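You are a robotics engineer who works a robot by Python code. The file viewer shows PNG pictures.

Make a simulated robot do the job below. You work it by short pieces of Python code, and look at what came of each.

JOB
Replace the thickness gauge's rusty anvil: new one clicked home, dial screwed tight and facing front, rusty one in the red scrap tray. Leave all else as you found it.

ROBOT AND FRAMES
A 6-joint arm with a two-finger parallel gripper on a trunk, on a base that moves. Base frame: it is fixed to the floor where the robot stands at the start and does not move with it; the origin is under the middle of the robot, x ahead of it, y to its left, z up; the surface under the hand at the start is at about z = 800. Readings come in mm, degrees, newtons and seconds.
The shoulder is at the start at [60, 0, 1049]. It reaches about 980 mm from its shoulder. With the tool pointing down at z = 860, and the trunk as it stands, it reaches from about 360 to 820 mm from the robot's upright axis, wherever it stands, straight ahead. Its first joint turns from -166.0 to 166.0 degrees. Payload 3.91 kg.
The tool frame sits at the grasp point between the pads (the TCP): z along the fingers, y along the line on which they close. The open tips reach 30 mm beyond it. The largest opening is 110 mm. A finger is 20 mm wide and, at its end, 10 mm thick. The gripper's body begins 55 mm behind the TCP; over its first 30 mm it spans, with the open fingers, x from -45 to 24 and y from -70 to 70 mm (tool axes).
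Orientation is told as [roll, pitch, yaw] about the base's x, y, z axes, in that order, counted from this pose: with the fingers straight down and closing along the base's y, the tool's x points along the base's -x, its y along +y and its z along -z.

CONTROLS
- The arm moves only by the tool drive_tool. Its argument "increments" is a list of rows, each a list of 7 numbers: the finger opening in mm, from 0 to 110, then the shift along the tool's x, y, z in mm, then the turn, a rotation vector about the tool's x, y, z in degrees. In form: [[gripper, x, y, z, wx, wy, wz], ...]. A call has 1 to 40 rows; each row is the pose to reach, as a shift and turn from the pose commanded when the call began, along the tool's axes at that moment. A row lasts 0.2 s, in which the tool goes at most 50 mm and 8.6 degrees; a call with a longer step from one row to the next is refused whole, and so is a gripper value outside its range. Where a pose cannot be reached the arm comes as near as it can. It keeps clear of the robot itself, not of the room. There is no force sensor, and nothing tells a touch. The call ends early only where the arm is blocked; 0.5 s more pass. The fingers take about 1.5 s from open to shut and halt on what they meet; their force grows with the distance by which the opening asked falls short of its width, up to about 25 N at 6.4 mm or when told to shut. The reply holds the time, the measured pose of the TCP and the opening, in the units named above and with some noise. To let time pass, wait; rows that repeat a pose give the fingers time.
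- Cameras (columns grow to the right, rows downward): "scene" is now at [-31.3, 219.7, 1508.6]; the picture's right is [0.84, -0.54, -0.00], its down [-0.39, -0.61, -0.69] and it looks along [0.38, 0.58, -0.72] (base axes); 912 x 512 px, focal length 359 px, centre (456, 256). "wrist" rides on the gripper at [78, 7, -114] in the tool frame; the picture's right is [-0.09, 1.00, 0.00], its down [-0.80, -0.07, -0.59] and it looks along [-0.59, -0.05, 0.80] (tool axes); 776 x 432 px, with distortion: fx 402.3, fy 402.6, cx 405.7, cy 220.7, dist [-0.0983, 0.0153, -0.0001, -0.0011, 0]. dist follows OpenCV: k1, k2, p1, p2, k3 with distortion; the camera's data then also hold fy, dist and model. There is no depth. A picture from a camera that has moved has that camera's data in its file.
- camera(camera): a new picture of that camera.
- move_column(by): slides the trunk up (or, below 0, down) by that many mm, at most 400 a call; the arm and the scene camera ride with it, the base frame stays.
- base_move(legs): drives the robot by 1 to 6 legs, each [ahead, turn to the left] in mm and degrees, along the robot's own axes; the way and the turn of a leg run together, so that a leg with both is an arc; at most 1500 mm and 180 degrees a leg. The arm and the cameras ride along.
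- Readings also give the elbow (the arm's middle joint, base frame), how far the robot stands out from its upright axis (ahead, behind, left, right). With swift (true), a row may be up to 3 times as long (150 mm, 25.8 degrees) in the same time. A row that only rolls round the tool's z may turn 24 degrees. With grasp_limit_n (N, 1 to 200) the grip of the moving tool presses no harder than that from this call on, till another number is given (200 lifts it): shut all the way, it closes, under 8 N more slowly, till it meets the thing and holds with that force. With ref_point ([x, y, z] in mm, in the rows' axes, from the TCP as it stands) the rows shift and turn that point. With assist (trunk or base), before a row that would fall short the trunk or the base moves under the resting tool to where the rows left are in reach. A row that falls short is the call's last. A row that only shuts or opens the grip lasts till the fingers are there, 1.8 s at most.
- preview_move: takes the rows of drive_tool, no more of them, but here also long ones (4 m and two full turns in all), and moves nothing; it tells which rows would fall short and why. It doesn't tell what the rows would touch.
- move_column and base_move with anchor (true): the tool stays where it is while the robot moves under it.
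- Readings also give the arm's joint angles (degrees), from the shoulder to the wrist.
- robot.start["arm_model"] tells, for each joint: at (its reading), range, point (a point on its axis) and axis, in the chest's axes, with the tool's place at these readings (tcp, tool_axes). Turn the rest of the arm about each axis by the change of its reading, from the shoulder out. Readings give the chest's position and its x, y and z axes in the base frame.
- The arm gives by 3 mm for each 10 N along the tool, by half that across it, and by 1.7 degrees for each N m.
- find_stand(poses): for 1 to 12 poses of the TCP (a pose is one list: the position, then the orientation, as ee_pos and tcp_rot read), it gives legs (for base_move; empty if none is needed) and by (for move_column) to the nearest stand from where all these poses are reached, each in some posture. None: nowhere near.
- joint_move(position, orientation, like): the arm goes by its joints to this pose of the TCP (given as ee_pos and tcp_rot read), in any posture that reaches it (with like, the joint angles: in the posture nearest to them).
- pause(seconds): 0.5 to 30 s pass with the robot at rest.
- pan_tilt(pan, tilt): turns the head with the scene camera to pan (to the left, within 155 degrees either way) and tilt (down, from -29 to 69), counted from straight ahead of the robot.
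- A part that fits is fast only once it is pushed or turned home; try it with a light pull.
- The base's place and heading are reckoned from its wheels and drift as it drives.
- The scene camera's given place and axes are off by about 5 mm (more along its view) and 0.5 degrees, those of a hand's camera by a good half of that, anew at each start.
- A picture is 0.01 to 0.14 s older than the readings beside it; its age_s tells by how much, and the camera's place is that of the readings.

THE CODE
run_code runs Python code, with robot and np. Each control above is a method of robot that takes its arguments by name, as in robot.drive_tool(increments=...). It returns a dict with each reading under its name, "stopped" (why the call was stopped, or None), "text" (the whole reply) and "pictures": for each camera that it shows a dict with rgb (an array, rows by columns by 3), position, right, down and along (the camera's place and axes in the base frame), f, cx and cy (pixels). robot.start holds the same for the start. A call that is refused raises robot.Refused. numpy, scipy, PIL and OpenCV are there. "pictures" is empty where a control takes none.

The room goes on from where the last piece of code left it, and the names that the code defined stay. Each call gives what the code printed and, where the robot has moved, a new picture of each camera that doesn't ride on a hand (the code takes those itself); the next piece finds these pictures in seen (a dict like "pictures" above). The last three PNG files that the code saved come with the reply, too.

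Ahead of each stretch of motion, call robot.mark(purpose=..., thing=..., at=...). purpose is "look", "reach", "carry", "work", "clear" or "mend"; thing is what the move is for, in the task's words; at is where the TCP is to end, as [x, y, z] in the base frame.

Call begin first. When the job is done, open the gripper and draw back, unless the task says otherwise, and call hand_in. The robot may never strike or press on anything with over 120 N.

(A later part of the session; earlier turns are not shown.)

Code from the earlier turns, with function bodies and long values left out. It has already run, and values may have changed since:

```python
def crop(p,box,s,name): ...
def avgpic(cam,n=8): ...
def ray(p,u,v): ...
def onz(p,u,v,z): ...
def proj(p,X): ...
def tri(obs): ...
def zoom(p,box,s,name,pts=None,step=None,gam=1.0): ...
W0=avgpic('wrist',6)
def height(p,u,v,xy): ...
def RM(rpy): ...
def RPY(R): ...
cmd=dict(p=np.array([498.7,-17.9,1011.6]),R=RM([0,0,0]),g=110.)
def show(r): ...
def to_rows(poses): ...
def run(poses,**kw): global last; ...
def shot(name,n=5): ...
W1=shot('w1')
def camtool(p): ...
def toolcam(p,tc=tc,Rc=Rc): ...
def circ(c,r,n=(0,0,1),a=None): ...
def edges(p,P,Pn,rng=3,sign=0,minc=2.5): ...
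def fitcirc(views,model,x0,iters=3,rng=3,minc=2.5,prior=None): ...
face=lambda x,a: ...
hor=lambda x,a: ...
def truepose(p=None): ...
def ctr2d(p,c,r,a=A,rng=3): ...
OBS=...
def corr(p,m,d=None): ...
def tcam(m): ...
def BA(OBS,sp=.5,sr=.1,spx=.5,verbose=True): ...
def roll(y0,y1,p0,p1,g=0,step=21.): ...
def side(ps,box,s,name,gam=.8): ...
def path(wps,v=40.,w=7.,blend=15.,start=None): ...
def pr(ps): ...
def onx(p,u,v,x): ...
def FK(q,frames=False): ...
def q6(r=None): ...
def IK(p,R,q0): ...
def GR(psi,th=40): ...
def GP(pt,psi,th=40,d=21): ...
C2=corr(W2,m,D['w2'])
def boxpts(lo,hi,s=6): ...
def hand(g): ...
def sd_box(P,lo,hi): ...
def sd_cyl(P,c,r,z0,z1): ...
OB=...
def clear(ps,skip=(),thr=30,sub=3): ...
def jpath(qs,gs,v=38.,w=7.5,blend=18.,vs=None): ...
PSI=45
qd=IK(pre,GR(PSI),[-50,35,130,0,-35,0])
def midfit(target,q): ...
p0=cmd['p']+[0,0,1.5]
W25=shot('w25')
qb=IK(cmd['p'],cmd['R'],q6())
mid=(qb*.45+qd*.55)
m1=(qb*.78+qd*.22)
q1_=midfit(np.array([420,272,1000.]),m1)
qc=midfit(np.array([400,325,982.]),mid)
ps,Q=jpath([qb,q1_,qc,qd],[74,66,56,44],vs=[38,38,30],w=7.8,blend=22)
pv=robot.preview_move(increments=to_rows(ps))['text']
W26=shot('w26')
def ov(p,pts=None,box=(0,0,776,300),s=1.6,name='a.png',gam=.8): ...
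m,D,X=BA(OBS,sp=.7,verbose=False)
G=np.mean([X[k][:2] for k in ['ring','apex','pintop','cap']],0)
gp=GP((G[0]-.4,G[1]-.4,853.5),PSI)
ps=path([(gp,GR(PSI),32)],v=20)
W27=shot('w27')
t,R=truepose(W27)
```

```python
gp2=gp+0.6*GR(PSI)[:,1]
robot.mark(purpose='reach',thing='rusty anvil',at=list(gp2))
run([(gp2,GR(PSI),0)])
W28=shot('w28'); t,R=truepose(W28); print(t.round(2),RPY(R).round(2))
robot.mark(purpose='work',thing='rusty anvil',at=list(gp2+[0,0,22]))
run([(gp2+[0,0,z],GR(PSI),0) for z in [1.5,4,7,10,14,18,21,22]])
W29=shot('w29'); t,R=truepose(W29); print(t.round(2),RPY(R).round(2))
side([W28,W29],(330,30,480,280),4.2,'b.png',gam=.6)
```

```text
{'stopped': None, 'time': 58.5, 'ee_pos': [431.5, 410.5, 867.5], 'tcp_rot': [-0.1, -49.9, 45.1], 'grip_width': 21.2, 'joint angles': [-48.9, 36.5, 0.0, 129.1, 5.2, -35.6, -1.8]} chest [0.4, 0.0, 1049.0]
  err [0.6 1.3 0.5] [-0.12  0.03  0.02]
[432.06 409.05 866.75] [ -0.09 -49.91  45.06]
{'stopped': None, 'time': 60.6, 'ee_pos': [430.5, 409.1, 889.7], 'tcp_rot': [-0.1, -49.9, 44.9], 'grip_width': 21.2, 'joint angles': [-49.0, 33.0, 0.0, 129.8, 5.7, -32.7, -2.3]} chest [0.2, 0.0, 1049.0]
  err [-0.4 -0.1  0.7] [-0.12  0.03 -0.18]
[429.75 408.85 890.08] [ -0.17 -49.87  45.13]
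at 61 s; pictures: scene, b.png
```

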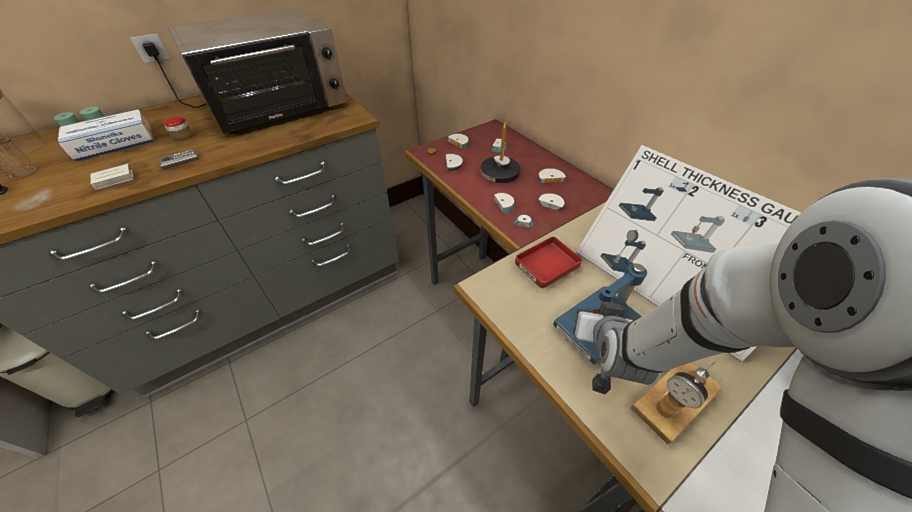

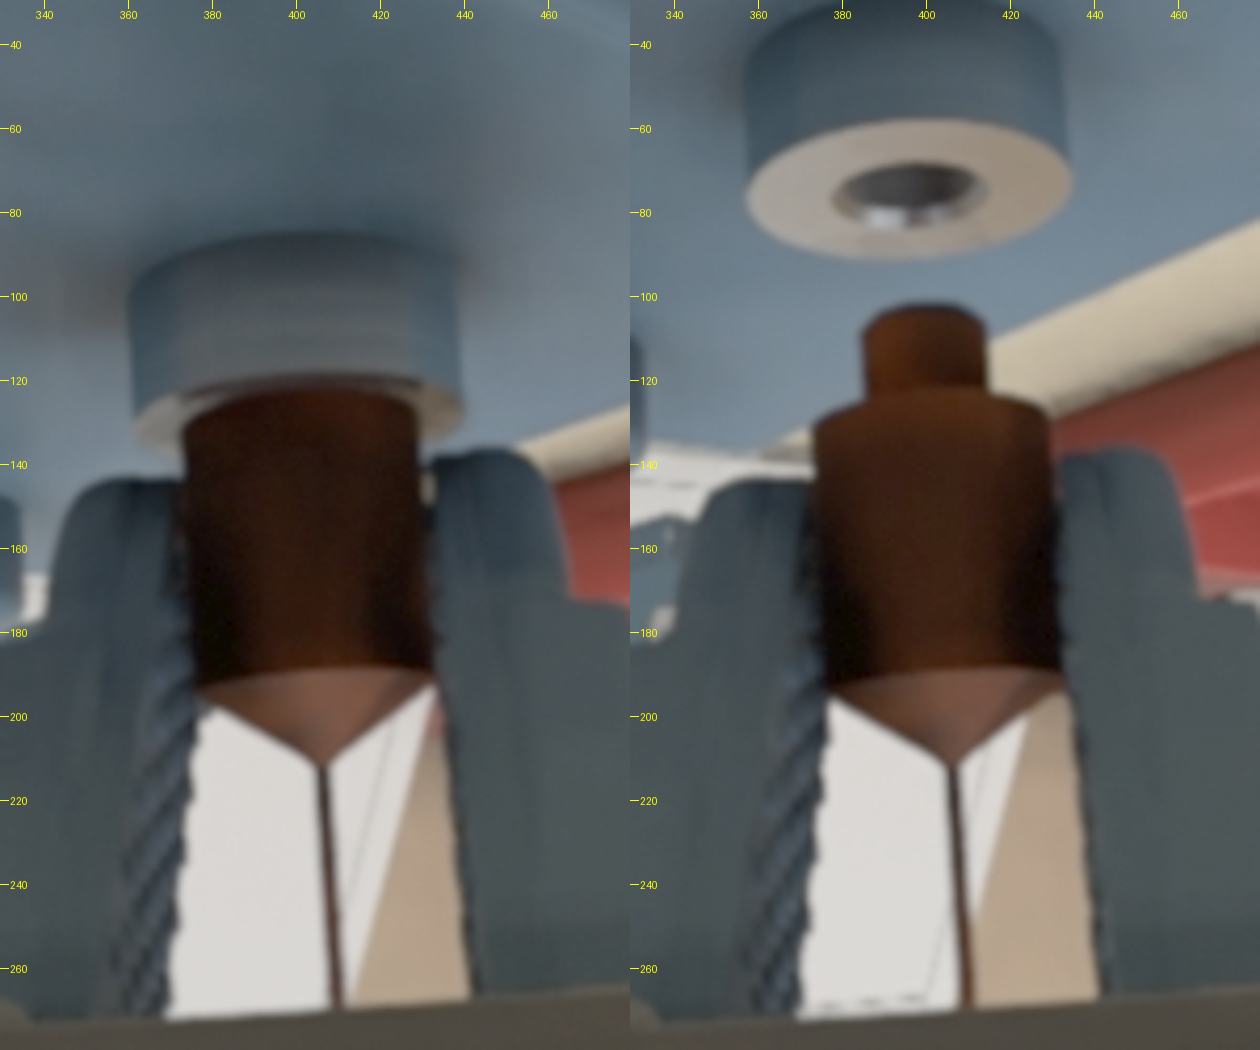

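```python
zoom(W29,(420,40,776,200),3.3,'a.png',gam=.7)
C29=corr(W29,m); C26=corr(W26,m,D['w26'])
print('tray corner rim',tri([(C26,607,139),(C2,684,72)]))
hand0=hand
held=[True]
Rg=GR(0)
def anvpts():
    Pw=np.concatenate([circ((0,0,z),r) for z,r in [(-26.5,5.7),(-16.5,11),(7.5,11),(30,1),(51,1)]])
    return Pw@Rg+[0,0,21]
def hand(g):
    H=hand0(g)
    if held[0]: H['anvil']=anvpts()
    return H
PT=38
def AP(x,y,z,psi): return GP((x,y,z),psi)
wp=[(AP(400,438,879,45),GR(45),0,24),(AP(398,520,882,42),GR(42),0,36),(AP(462,602,876,PT),GR(PT),0,36),(AP(500,624,858,PT),GR(PT),0,24),(AP(500,624,840,PT),GR(PT),0,12)]
ps=path(wp,blend=20); pr(ps)
clear(ps,skip=('oldanv',))
q_=q6()
for p,R,g in ps: q_=IK(p,R,q_); print(q_.round())
print(robot.preview_move(increments=to_rows(ps))['text'])
```

```text
tray corner rim (array([440.89216995, 672.81744483, 828.24133398]), [0.01, 0.01])
[427.2 410.7 889.3] [  0. -50.  45.] 0.0
[410.  417.8 890.7] [ -0. -50.  45.] 0.0
[392.4 431.5 892.4] [  0.  -50.   44.8] 0.0
[387.5 461.6 893.8] [ -0.  -50.   43.7] 0.0
[387.7 496.2 894.9] [ -0.  -50.   42.5] 0.0
[399.9 526.8 894.2] [  0.  -50.   41.1] 0.0
[420.1 553.9 892.3] [ -0.  -50.   39.8] 0.0
[441.1 580.6 889.9] [  0.  -50.   38.6] 0.0
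[460.7 598.4 884. ] [  0. -50.  38.] 0.0
[478.5 609.  875.2] [  0. -50.  38.] 0.0
[486.9 613.9 864.8] [  0. -50.  38.] 0.0
[487.3 614.1 855.5] [  0. -50.  38.] 0.0
[487.3 614.1 853.5] [ -0. -50.  38.] 0
{('anvil', 'boss'): (7.7, 2), ('anvil', 'garm'): (8.5, 1), ('anvil', 'tray'): (8.5, 13), ('anvil', 'table'): (12.5, 13), ('anvil', 'ring'): (13.1, 1), ('body', 'boss'): (16.2, 1), ('finger', 'tray'): (18.8, 13), ('body', 'garm'): (22.7, 1), ('cam', 'gbase'): (24.3, 13), ('finger', 'table'): (25.6, 13), ('anvil', 'gbase'): (26.1, 1), ('finger', 'ring'): (26.2, 1), ('finger', 'boss'): (28.4, 1)}
[-50.  33. 130.   6. -33.  -2.]
[-52.  33. 131.  10. -34.  -4.]
[-55.  32. 131.  15. -34.  -6.]
[-59.  34. 127.  22. -31. -10.]
[-62.  36. 121.  31. -29. -15.]
[-62.  38. 115.  38. -27. -21.]
[-62.  41. 108.  45. -24. -28.]
[-62.  45. 101.  54. -22. -36.]
[-61.  48.  96.  59. -21. -42.]
[-60.  50.  91.  61. -19. -45.]
[-60.  52.  89.  60. -19. -45.]
[-60.  53.  89.  59. -19. -43.]
[-60.  54.  89.  58. -19. -42.]
every row is in reach
at 61 s; pictures: scene, a.png
```

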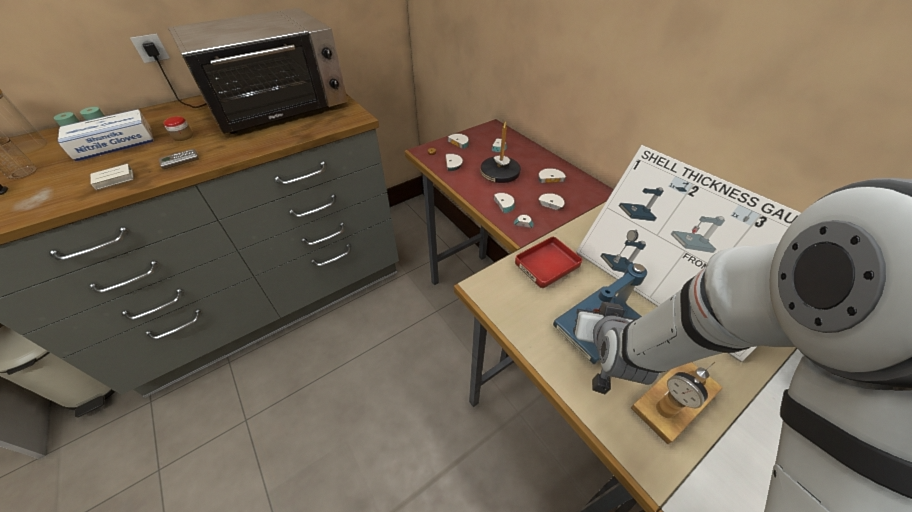

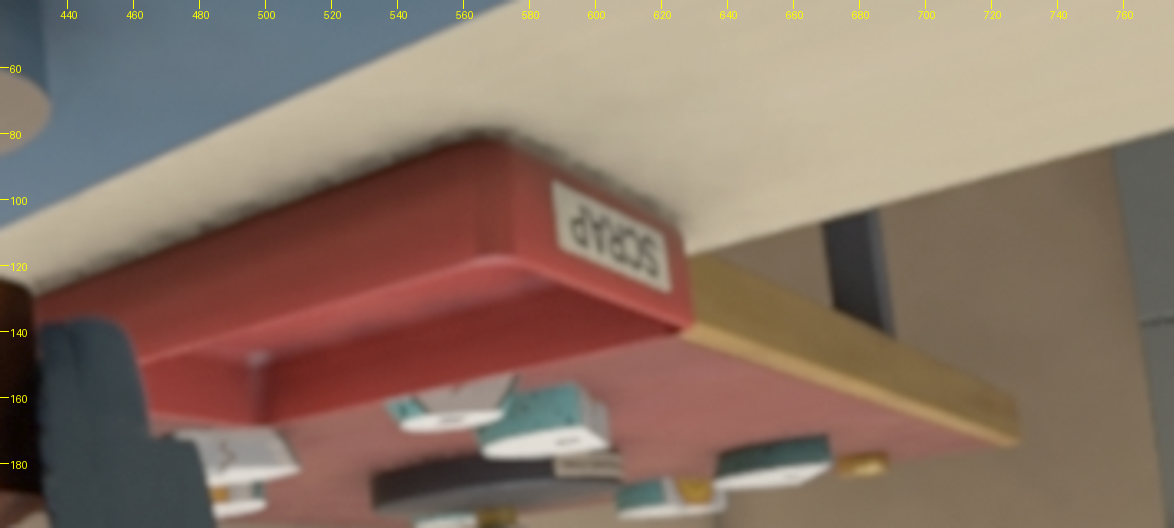

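```python
print('floor',tri([(C29,497.5,146),(C2,637,183)]),'rim',tri([(C29,570,117),(C2,570.5,78.5)]), 'bottom',tri([(C29,567,80.5),(C2,562,72)]))
wp=[(AP(400,438,879,45),GR(45),0,24),(AP(398,520,884,42),GR(42),0,36),(AP(462,602,880,PT),GR(PT),0,36),(AP(500,624,862,PT),GR(PT),0,24),(AP(500,624,838,PT),GR(PT),0,14)]
ps=path(wp,blend=20); clear(ps,skip=('oldanv',),thr=15)
robot.mark(purpose='carry',thing='rusty anvil',at=list(AP(500,624,831,PT)))
run(ps)
W30=shot('w30'); t,R=truepose(W30); print(t.round(2),RPY(R).round(2))
ov(W30); S30=avgpic('scene',6); zoom(S30,(490,215,640,345),6,'c.png')
```

```text
floor (array([571.12416029, 670.36725283, 805.3344021 ]), [0.37, 0.37]) rim (array([442.38640529, 568.20131931, 827.9146711 ]), [0.19, 0.19]) bottom (array([442.85227872, 568.77769782, 803.40905329]), [0.77, 0.77])
{('anvil', 'tray'): (6.5, 13), ('anvil', 'boss'): (7.7, 2), ('anvil', 'garm'): (8.5, 1), ('anvil', 'table'): (10.5, 13), ('anvil', 'ring'): (13.1, 1)}
{'stopped': None, 'time': 63.6, 'ee_pos': [486.9, 612.9, 850.8], 'tcp_rot': [-0.1, -50.0, 38.3], 'grip_width': 21.2, 'joint angles': [-59.7, 53.8, 0.0, 88.9, 57.8, -19.5, -42.1]} chest [0.4, 0.1, 1049.0]
  err [-0.4 -1.2 -0.7] [-0.05 -0.04  0.22]
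[486.   613.53 851.8 ] [ -0.12 -50.05  38.34]
at 64 s; pictures: scene, a.png, c.png
```

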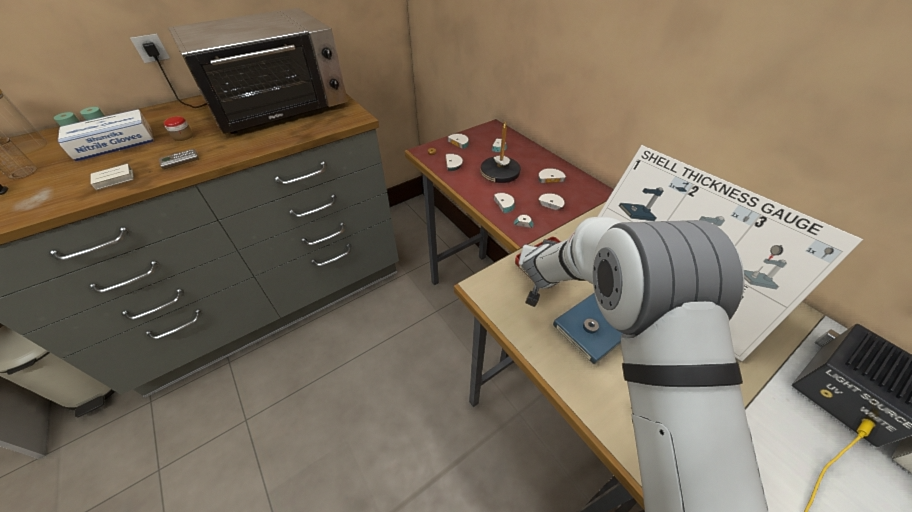

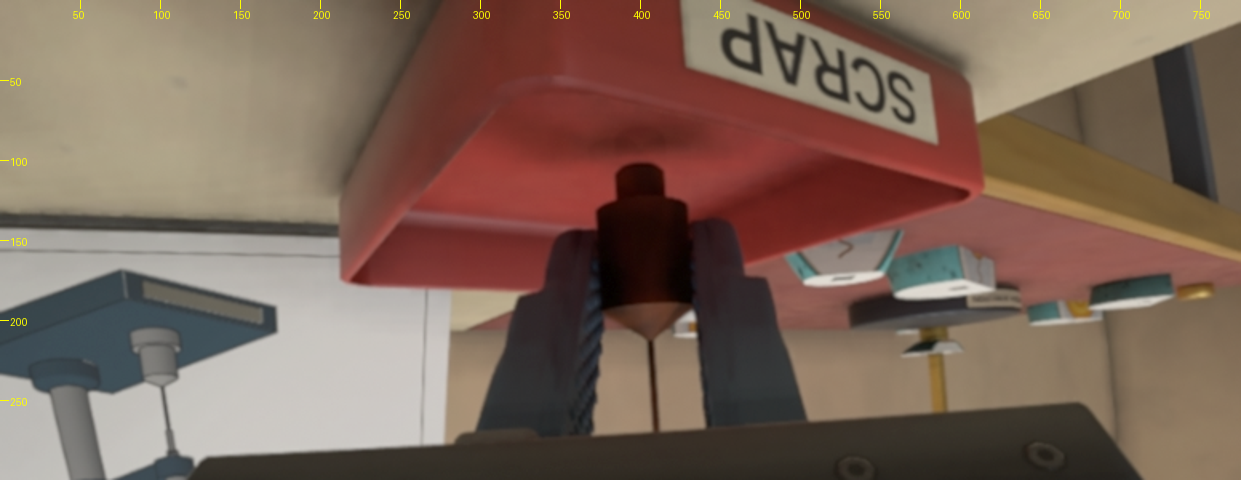

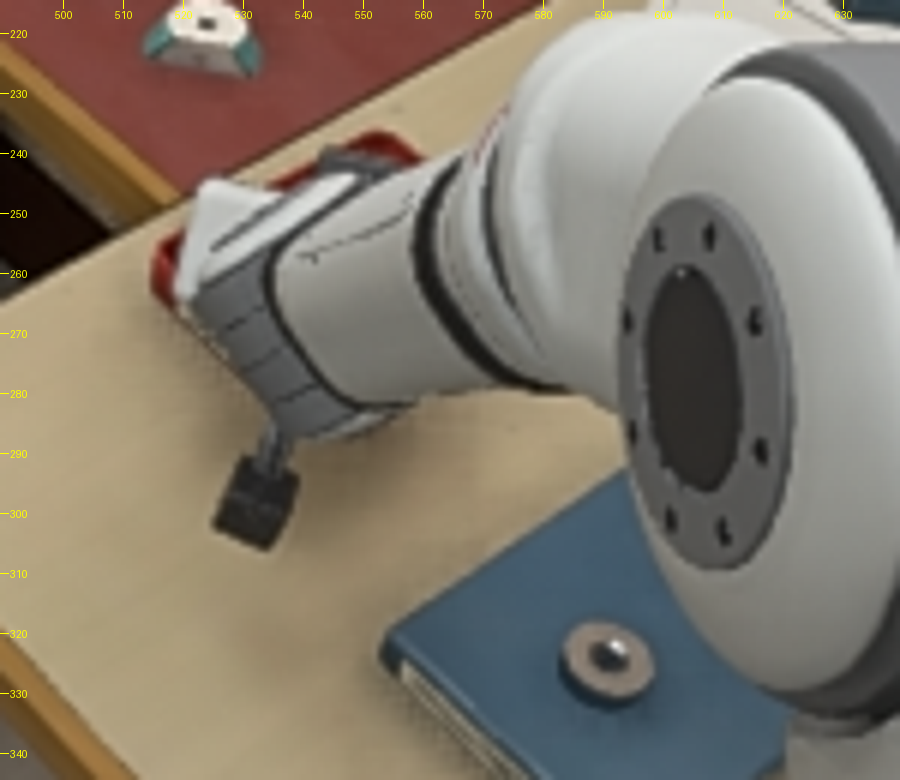

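```python
robot.mark(purpose='carry',thing='rusty anvil',at=list(AP(500,624,831,PT)))
p1=AP(500,624,831,PT)
run([(p1+[0,0,4],GR(PT),0),(p1+[0,0,1.2],GR(PT),0),(p1,GR(PT),0)])
W31=shot('w31'); t,R=truepose(W31); print(t.round(2),RPY(R).round(2))
side([W30,W31],(330,40,480,240),4.2,'b.png',gam=.6)
```

```text
{'stopped': None, 'time': 64.5, 'ee_pos': [487.0, 613.8, 844.4], 'tcp_rot': [-0.1, -50.0, 38.2], 'grip_width': 21.2, 'joint angles': [-59.6, 54.7, 0.0, 88.5, 56.5, -19.7, -40.8]} chest [0.4, 0.1, 1049.0]
  err [-0.3 -0.3 -0.1] [-0.05 -0.04  0.12]
[487.7  613.58 844.87] [  0.06 -50.05  38.12]
at 65 s; pictures: scene, b.png
```

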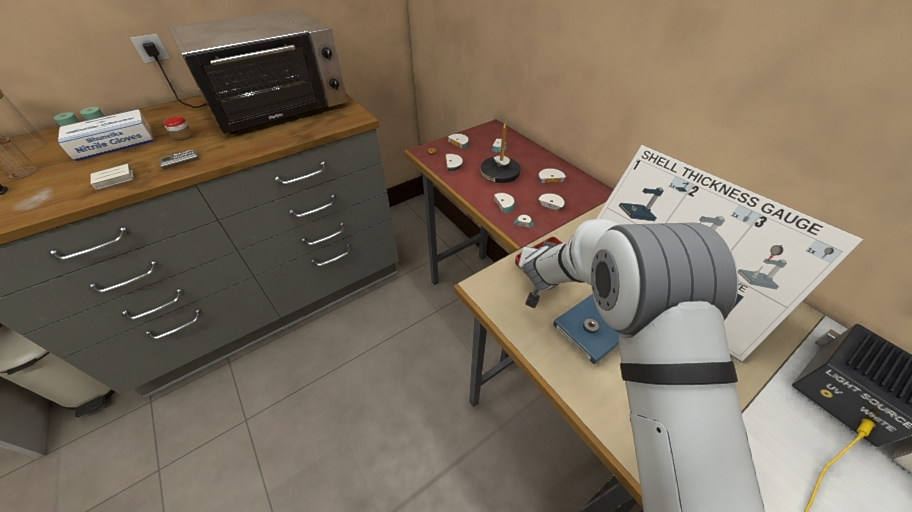

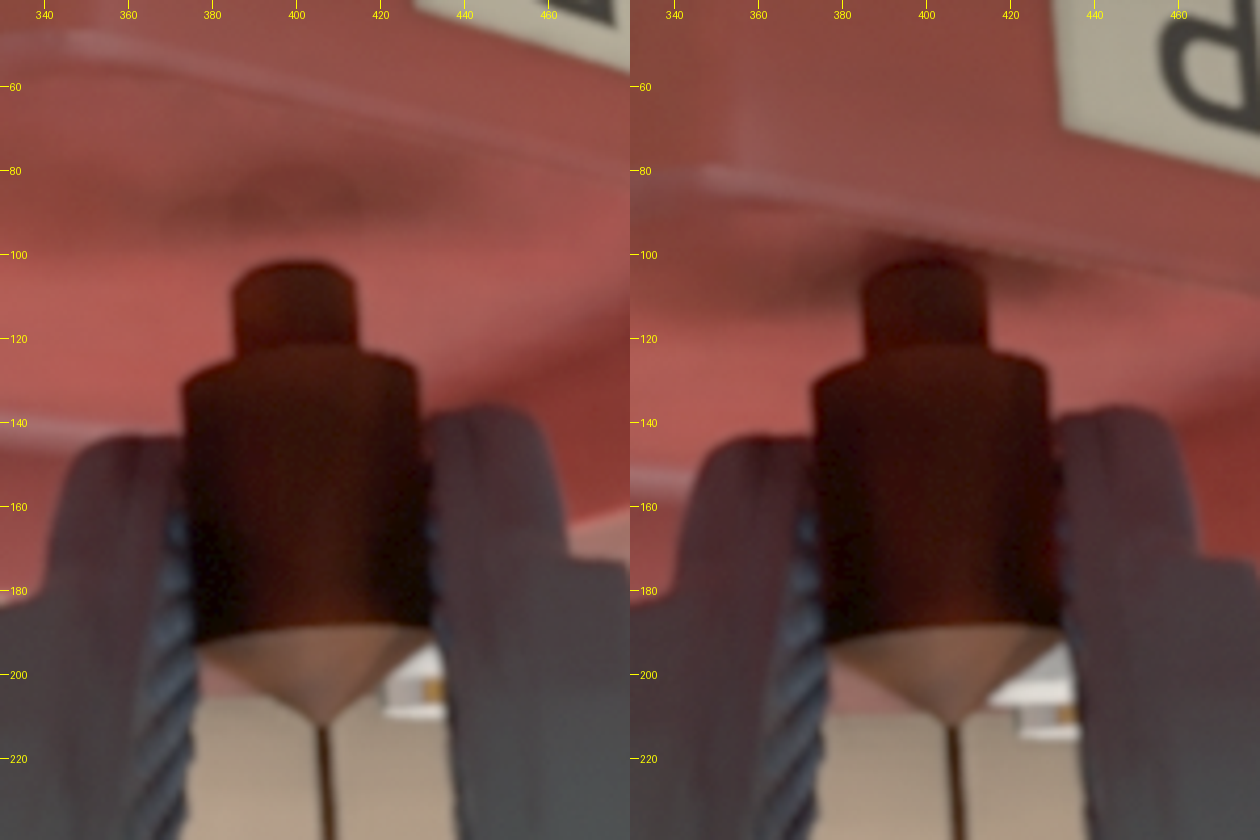

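```python
held[0]=False
pb=p1-55*GR(PT)[:,2]
robot.mark(purpose='clear',thing='rusty anvil',at=list(pb))
run([(p1,GR(PT),42)]+path([(pb,GR(PT),42)],v=28,start=(p1,GR(PT),42)))
W32=shot('w32'); ov(W32)
del OB['oldanv']
OB['scrap']=lambda P:np.minimum(sd_cyl(P,np.array([500,624]),11,805,845),sd_cyl(P,np.array([500,624]),1,805,884))
NA=X['newcone'][:2]; PN=88
ZN=853.5-(X['apex'][2]-X['newapex'][2]); print(ZN)
preN=GP((*NA,ZN),PN,d=21+55)
qs=[IK(cmd['p'],cmd['R'],q6())]
for p,psi,th in [((415,515,965),42,38),((405,400,1000),50,36),((440,255,1000),68,38),((505,160,960),84,40),(preN,PN,40)]:
    qs.append(IK(np.array(p,float),GR(psi,th),qs[-1])); print(qs[-1].round())
ps,Q=jpath(qs,[42]*6,vs=[40,44,44,40,28],w=7.8,blend=26)
for (p,R,g),q_ in zip(ps,Q): print(p.round(),RPY(R).round(),round(g),q_.round())
clear(ps,thr=45)
print(robot.preview_move(increments=to_rows(ps))['text'])
```

```text
{'stopped': None, 'time': 66.4, 'ee_pos': [453.2, 587.3, 877.7], 'tcp_rot': [-0.1, -50.0, 38.2], 'grip_width': 42.1, 'joint angles': [-61.2, 47.3, 0.0, 98.1, 54.4, -21.7, -37.1]} chest [0.3, 0.1, 1049.0]
  err [-0.9 -0.9 -2.2] [-0.05 -0.04  0.12]
847.8157600908434
[-60.  30. 116.  41. -22. -28.]
[-49.  16. 134.  -2. -24.   1.]
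[-18.  13. 139. -76. -38.  37.]
[  -0.   26.  124. -108.  -53.   39.]
[  -1.   37.  119. -107.  -53.   32.]
[453. 586. 883.] [ -0. -50.  38.] 42 [-61.  46.  99.  54. -22. -37.]
[447. 573. 902.] [ -0. -51.  39.] 42 [-61.  43. 102.  52. -22. -35.]
[435. 550. 930.] [ -0. -51.  40.] 42 [-61.  38. 108.  47. -22. -32.]
[423. 524. 955.] [ -0. -52.  42.] 42 [-60.  32. 114.  42. -22. -28.]
[420. 491. 975.] [ -1. -53.  44.] 42 [-58.  27. 120.  32. -22. -21.]
[419. 451. 990.] [ -1. -54.  47.] 42 [-54.  22. 126.  17. -23. -12.]
[416. 412. 999.] [ -1. -55.  50.] 42 [-49.  18. 132.   1. -25.  -1.]
[ 428.  377. 1007.] [ -2. -56.  55.] 42 [-43.  15. 135. -17. -27.   8.]
[ 445.  340. 1011.] [ -4. -57.  61.] 42 [-34.  14. 136. -38. -31.  18.]
[ 448.  299. 1008.] [ -3. -55.  66.] 42 [-26.  13. 137. -58. -35.  28.]
[ 450.  262. 1001.] [ -2. -53.  69.] 42 [-19.  14. 137. -74. -39.  35.]
[469. 232. 990.] [ -2. -52.  75.] 42 [-12.  17. 133. -87. -43.  37.]
[489. 202. 978.] [ -2. -51.  80.] 42 [ -7.  21. 129. -97. -48.  38.]
[503. 174. 962.] [ -1. -50.  83.] 42 [  -2.   25.  125. -105.  -52.   38.]
[512. 164. 940.] [ -0. -50.  85.] 42 [  -1.   29.  122. -107.  -53.   36.]
[520. 166. 915.] [  0. -50.  87.] 42 [  -1.   34.  120. -107.  -53.   34.]
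[523. 168. 900.] [  0. -50.  88.] 42 [  -1.   36.  119. -107.  -53.   32.]
[524. 168. 897.] [  0. -50.  88.] 42 [  -1.   37.  119. -107.  -53.   32.]
{('finger', 'garm'): (11.0, 6), ('finger', 'boss'): (11.5, 7), ('finger', 'dial'): (15.8, 13), ('body', 'boss'): (20.3, 4), ('body', 'garm'): (24.2, 4), ('finger', 'tray'): (28.1, 1), ('body', 'light'): (28.7, 18), ('finger', 'scrap'): (34.6, 1), ('finger', 'newanv'): (34.6, 18), ('cam', 'dial'): (41.2, 10)}
every row is in reach
at 66 s; pictures: scene, a.png
```

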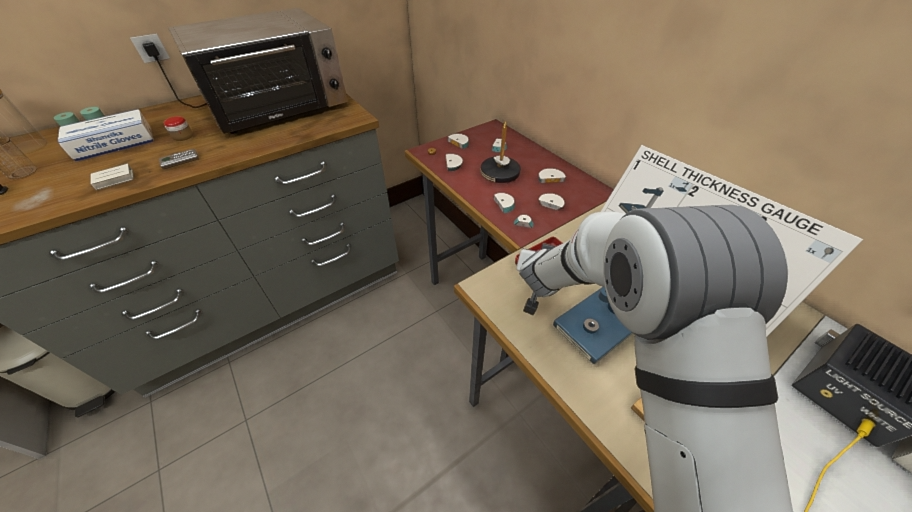

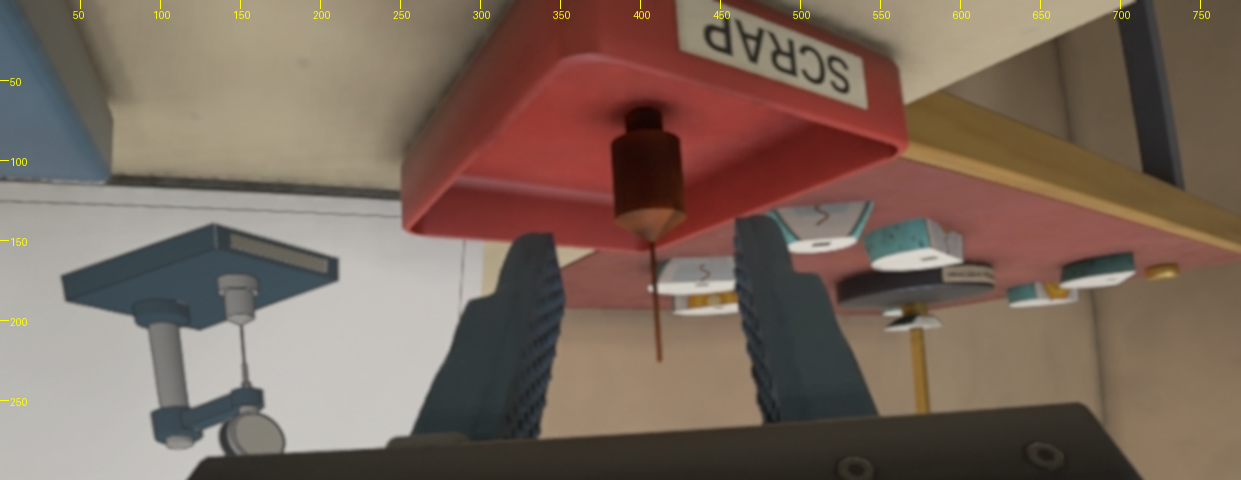

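```python
Cw0=corr(W0,m,D['w0']); Cw1=corr(W1,m,D['w1'])
print('light corner',tri([(Cw0,553,236),(Cw1,330,251)]),'plug',onz(Cw0,457,245,820), onz(Cw1,330,251,801))
qs=[IK(cmd['p'],cmd['R'],q6())]
for p,psi,th in [((408,520,985),42,36),((400,400,1018),50,34),((440,255,1018),68,36),((505,160,968),84,40),(preN,PN,40)]:
    qs.append(IK(np.array(p,float),GR(psi,th),qs[-1]))
ps,Q=jpath(qs,[42]*6,vs=[40,44,44,40,28],w=7.8,blend=26)
print(Q.round().tolist())
clear(ps,thr=45)
pv=robot.preview_move(increments=to_rows(ps))['text']; print(pv)
robot.mark(purpose='reach',thing='new anvil',at=list(GP((*NA,ZN),PN)))
run(ps)
W33=shot('w33'); t,R=truepose(W33); print(t.round(2),RPY(R).round(2))
ov(W33)
ov(W33,np.r_[circ((*NA,X['newcone'][2]),10.9),[X['newapex'],X['newpin']]],(330,30,480,240),5,'b.png')
```

```text
light corner (array([691.69991714, 116.89198683, 804.29263785]), [1.15, 1.15]) plug [679.75410012  16.63404917 820.        ] [695.9749524  115.53552916 801.        ]
[[-61.0, 46.0, 99.0, 55.0, -22.0, -37.0], [-61.0, 43.0, 102.0, 53.0, -22.0, -36.0], [-61.0, 38.0, 107.0, 49.0, -22.0, -34.0], [-61.0, 32.0, 112.0, 46.0, -23.0, -31.0], [-60.0, 27.0, 118.0, 39.0, -23.0, -26.0], [-57.0, 22.0, 124.0, 26.0, -24.0, -18.0], [-53.0, 17.0, 130.0, 11.0, -24.0, -7.0], [-47.0, 14.0, 135.0, -6.0, -26.0, 3.0], [-39.0, 13.0, 136.0, -25.0, -29.0, 13.0], [-30.0, 12.0, 137.0, -47.0, -34.0, 23.0], [-22.0, 11.0, 138.0, -66.0, -38.0, 33.0], [-15.0, 13.0, 136.0, -81.0, -42.0, 38.0], [-10.0, 17.0, 132.0, -92.0, -46.0, 39.0], [-5.0, 21.0, 127.0, -101.0, -50.0, 40.0], [-1.0, 25.0, 124.0, -107.0, -53.0, 39.0], [-1.0, 30.0, 122.0, -108.0, -53.0, 37.0], [-1.0, 34.0, 120.0, -107.0, -53.0, 34.0], [-1.0, 36.0, 119.0, -107.0, -53.0, 32.0], [-1.0, 37.0, 119.0, -107.0, -53.0, 32.0]]
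{('finger', 'dial'): (24.5, 14), ('finger', 'tray'): (28.2, 1), ('body', 'light'): (28.7, 19), ('finger', 'garm'): (30.0, 7), ('finger', 'boss'): (30.1, 7), ('body', 'boss'): (32.7, 4), ('finger', 'scrap'): (34.6, 1), ('finger', 'newanv'): (34.6, 19), ('body', 'garm'): (35.1, 4)}
every row is in reach
{'stopped': None, 'time': 70.7, 'ee_pos': [524.7, 166.1, 896.9], 'tcp_rot': [-0.1, -49.8, 88.1], 'grip_width': 42.1, 'joint angles': [-1.4, 36.5, 0.0, 118.5, -106.8, -52.8, 31.9]} chest [0.4, -0.1, 1049.0]
  err [ 0.6 -2.3  0.2] [-0.2  -0.06  0.02]
[525.82 166.29 898.01] [-8.000e-02 -4.985e+01  8.814e+01]
at 71 s; pictures: scene, a.png, b.png
```

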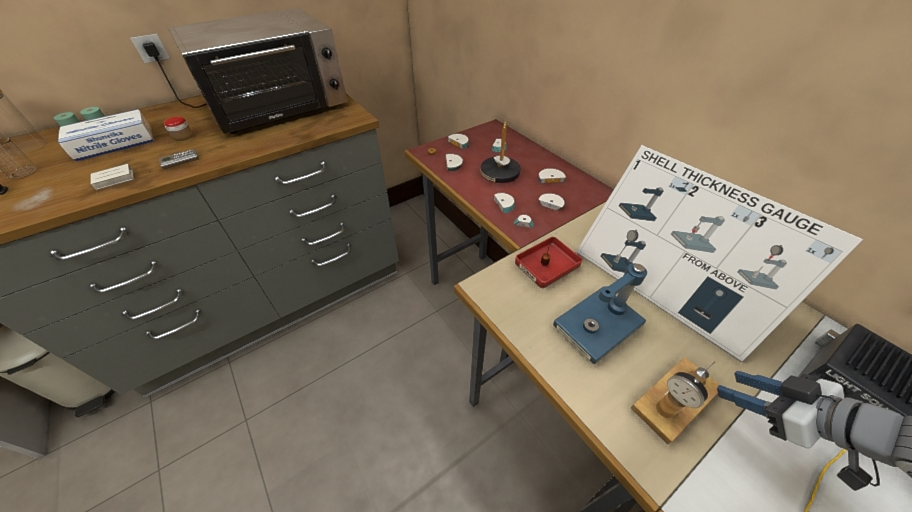

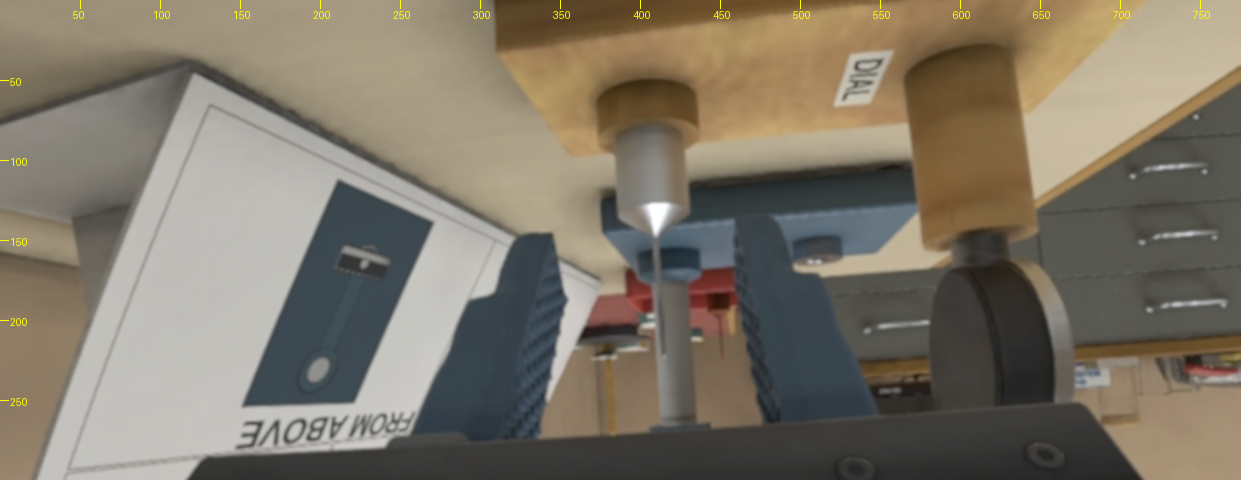

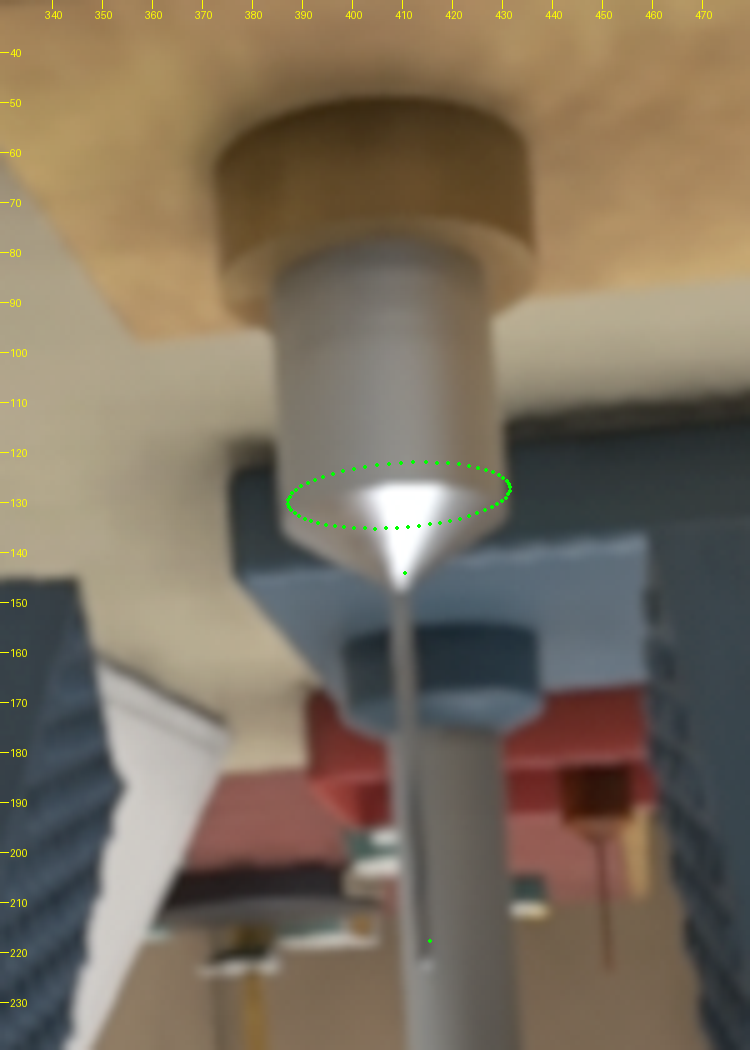

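```python
hdir=np.array([np.cos(np.radians(PN)),np.sin(np.radians(PN)),0]); ldir=GR(PN)[:,1]
gn=GP((*NA,ZN),PN)+0.6*ldir+0.5*hdir+[0,0,0.5]
ps=path([(gn,GR(PN),32)],v=20); clear(ps,skip=('newanv',))
robot.mark(purpose='reach',thing='new anvil',at=list(gn))
run(ps)
W34=shot('w34'); t,R=truepose(W34); print(t.round(2),RPY(R).round(2))
side([W28,W34],(345,70,465,280),5.2,'b.png',gam=.7)
```

```text
{('finger', 'wring'): (5.9, 5), ('finger', 'stand'): (15.9, 5), ('body', 'dial'): (19.8, 5), ('body', 'light'): (26.2, 2)}
{'stopped': None, 'time': 72.6, 'ee_pos': [525.2, 212.0, 860.4], 'tcp_rot': [-0.3, -50.3, 88.2], 'grip_width': 32.0, 'joint angles': [-6.7, 41.5, 0.0, 117.3, -99.2, -50.2, 27.4]} chest [0.1, 0.3, 1049.0]
  err [ 0.2  1.  -1.4] [ 0.29 -0.2  -0.03]
[526.14 210.25 860.48] [ -0.16 -50.09  88.24]
at 73 s; pictures: scene, b.png
```

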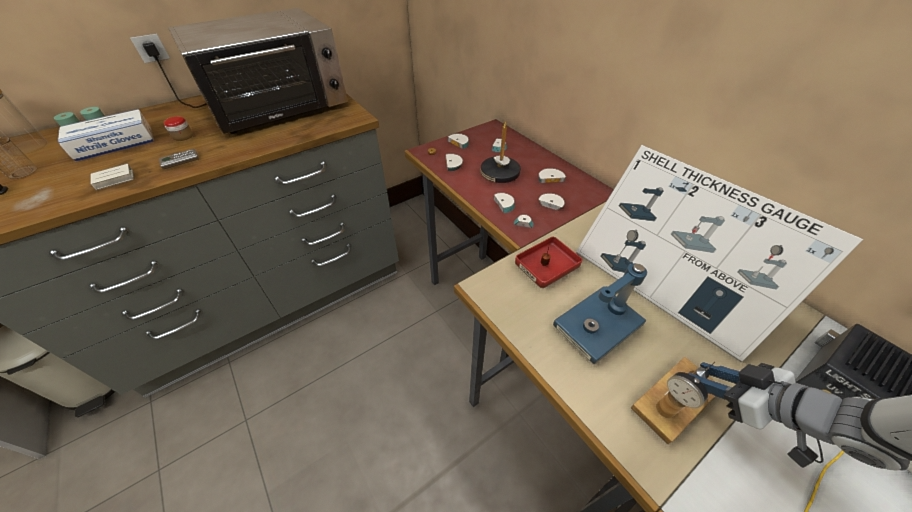

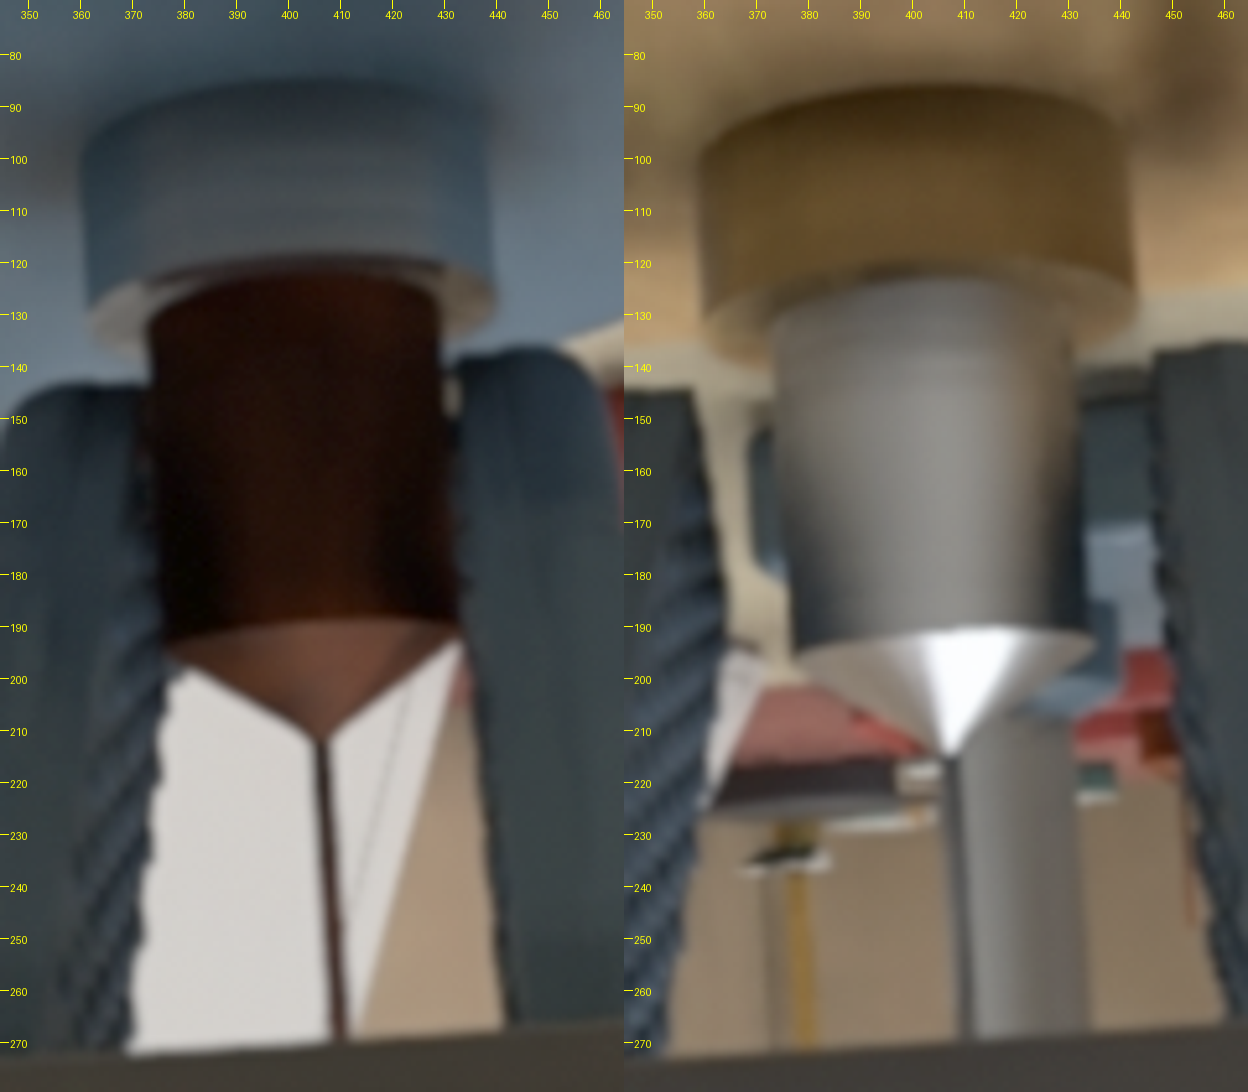

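```python
gn2=gn+0.3*ldir
robot.mark(purpose='reach',thing='new anvil',at=list(gn2))
run([(gn2,GR(PN),0)])
W35=shot('w35'); t,R=truepose(W35); print(t.round(2),RPY(R).round(2))
side([W28,W35],(345,70,465,280),5.2,'b.png',gam=.7)
held[0]=True; OBn=OB.pop('newanv')
over=gp2+[0,0,18]
wp=[(gn2+[0,0,40],GR(PN),0,12),(AP(518,236,972,84),GR(84),0,36),(AP(470,305,990,68),GR(68),0,38),(AP(418,362,972,52),GR(52),0,38),(AP(398,376,905,46),GR(46),0,34),(AP(404,382,874,45),GR(45),0,24),(over,GR(45),0,20)]
ps=path(wp,blend=18); pr(ps); clear(ps,thr=40)
q_=q6(); L=[]
for p,R,g in ps: q_=IK(p,R,q_); L.append(q_.round().tolist())
print(L)
print(robot.preview_move(increments=to_rows(ps))['text'])
```

```text
{'stopped': None, 'time': 73.2, 'ee_pos': [523.7, 212.3, 861.0], 'tcp_rot': [-0.1, -50.1, 88.2], 'grip_width': 20.8, 'joint angles': [-6.7, 41.4, 0.0, 117.4, -99.1, -50.2, 27.5]} chest [0.0, 0.4, 1049.0]
  err [-1.   1.3 -0.8] [ 0.1  -0.07  0.12]
[526.2  210.73 861.43] [ -0.25 -50.15  88.16]
[524.7 211.  864.2] [ -0. -50.  88.] 0.0
[524.7 211.  874.1] [ -0. -50.  88.] 0.0
[524.7 211.  885.7] [ -0. -50.  88.] 0.0
[524.5 211.2 898.2] [ -0.  -50.   87.9] 0.0
[522.6 213.3 922.6] [  0. -50.  87.] 0.0
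[519.1 217.  957. ] [ -0.  -50.   85.4] 0.0
[510.8 227.5 984.3] [ -0.  -50.   82.4] 0.0
[491.5 253.2 994. ] [  0.  -50.   76.4] 0.0
[ 469.9  281.7 1000.5] [  0.  -50.   69.8] 0.0
[447.  308.1 998. ] [  0.  -50.   63.1] 0.0
[423.4 333.1 990.2] [  0.  -50.   56.4] 0.0
[405.5 350.7 974.1] [  0.  -50.   51.3] 0.0
[395.1 358.6 944.5] [ -0.  -50.   48.3] 0.0
[388.9 364.9 915.9] [ -0.  -50.   46.1] 0.0
[392.2 370.1 894.7] [ -0.  -50.   45.2] 0.0
[402.8 380.9 886.9] [ -0. -50.  45.] 0.0
[416.5 394.7 885.9] [  0. -50.  45.] 0.0
[428.  406.3 885.2] [  0. -50.  45.] 0.0
[430.9 409.2 885. ] [  0. -50.  45.] 0
{('anvil', 'wring'): (-5.4, 1), ('anvil', 'stand'): (3.6, 1), ('finger', 'wring'): (6.7, 1), ('anvil', 'ring'): (9.0, 19), ('anvil', 'boss'): (11.9, 18), ('anvil', 'garm'): (12.5, 19), ('body', 'boss'): (15.2, 19), ('finger', 'stand'): (16.7, 1), ('body', 'dial'): (19.5, 4), ('anvil', 'table'): (21.6, 1), ('body', 'garm'): (21.8, 19), ('anvil', 'gbase'): (22.0, 19), ('finger', 'ring'): (22.1, 19), ('body', 'light'): (27.1, 1), ('finger', 'boss'): (31.4, 19), ('finger', 'table'): (34.7, 1), ('finger', 'garm'): (34.9, 19), ('finger', 'gbase'): (35.1, 19)}
[[-7.0, 41.0, 117.0, -100.0, -50.0, 28.0], [-7.0, 40.0, 118.0, -100.0, -50.0, 30.0], [-7.0, 38.0, 118.0, -102.0, -51.0, 31.0], [-7.0, 37.0, 118.0, -103.0, -51.0, 33.0], [-7.0, 33.0, 119.0, -104.0, -51.0, 36.0], [-8.0, 28.0, 120.0, -105.0, -51.0, 42.0], [-9.0, 24.0, 122.0, -104.0, -49.0, 46.0], [-14.0, 20.0, 127.0, -95.0, -43.0, 46.0], [-21.0, 16.0, 131.0, -83.0, -36.0, 44.0], [-28.0, 14.0, 135.0, -65.0, -29.0, 37.0], [-36.0, 14.0, 138.0, -39.0, -25.0, 23.0], [-43.0, 16.0, 139.0, -16.0, -25.0, 9.0], [-46.0, 20.0, 140.0, -3.0, -30.0, 1.0], [-49.0, 25.0, 140.0, 4.0, -35.0, -1.0], [-49.0, 29.0, 139.0, 5.0, -38.0, -1.0], [-49.0, 31.0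, 137.0, 5.0, -38.0, -2.0], [-49.0, 32.0, 133.0, 5.0, -36.0, -2.0], [-49.0, 34.0, 130.0, 5.0, -34.0, -2.0], [-49.0, 34.0, 130.0, 5.0, -34.0, -2.0]]
every row is in reach
at 73 s; pictures: scene, b.png
```

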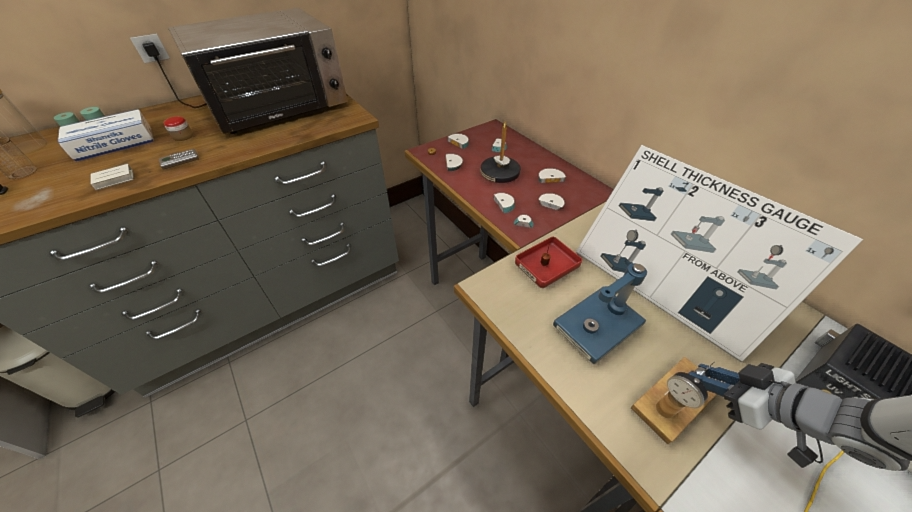

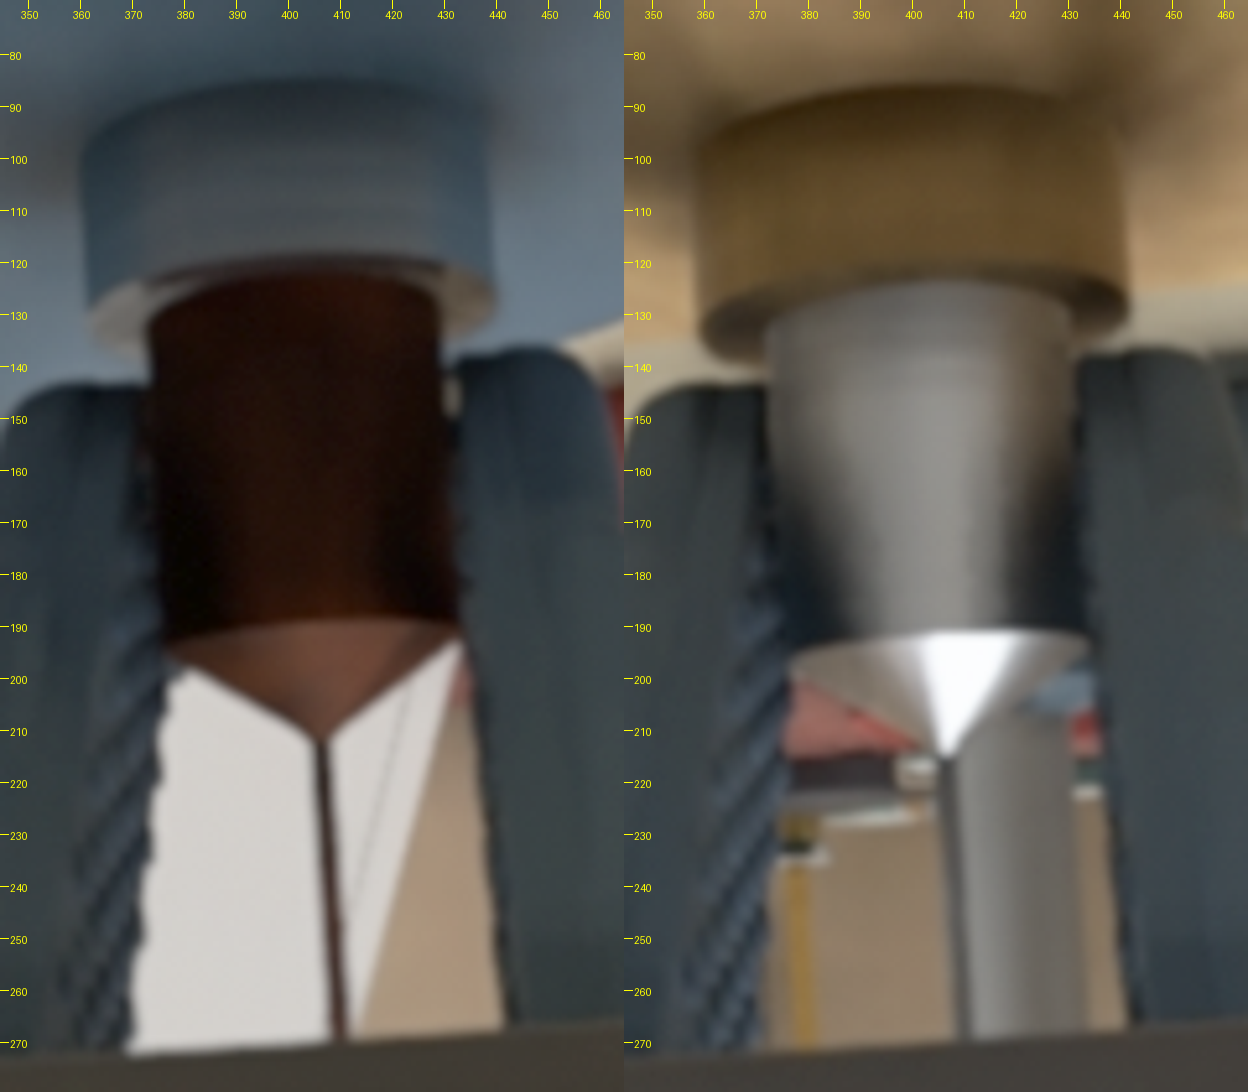

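```python
over=gp2+[0,0,15]
wp[-1]=(over,GR(45),0,20); wp[-2]=(AP(404,382,872,45),GR(45),0,24)
ps=path(wp,blend=18)
robot.mark(purpose='carry',thing='new anvil',at=list(gp2))
run(ps)
W36=shot('w36'); t,R=truepose(W36); print(t.round(2),RPY(R).round(2))
side([W29,W36],(345,20,465,230),5.2,'b.png',gam=.7)
```

```text
{'stopped': None, 'time': 77.3, 'ee_pos': [431.7, 408.8, 880.6], 'tcp_rot': [0.0, -49.8, 45.1], 'grip_width': 20.8, 'joint angles': [-48.7, 34.3, 0.0, 129.6, 4.8, -33.7, -1.7]} chest [0.0, 0.4, 1049.0]
  err [ 0.8 -0.4 -1.4] [-0.14  0.14  0.1 ]
[431.88 406.72 881.07] [-4.000e-02 -4.975e+01  4.525e+01]
at 77 s; pictures: scene, b.png
```

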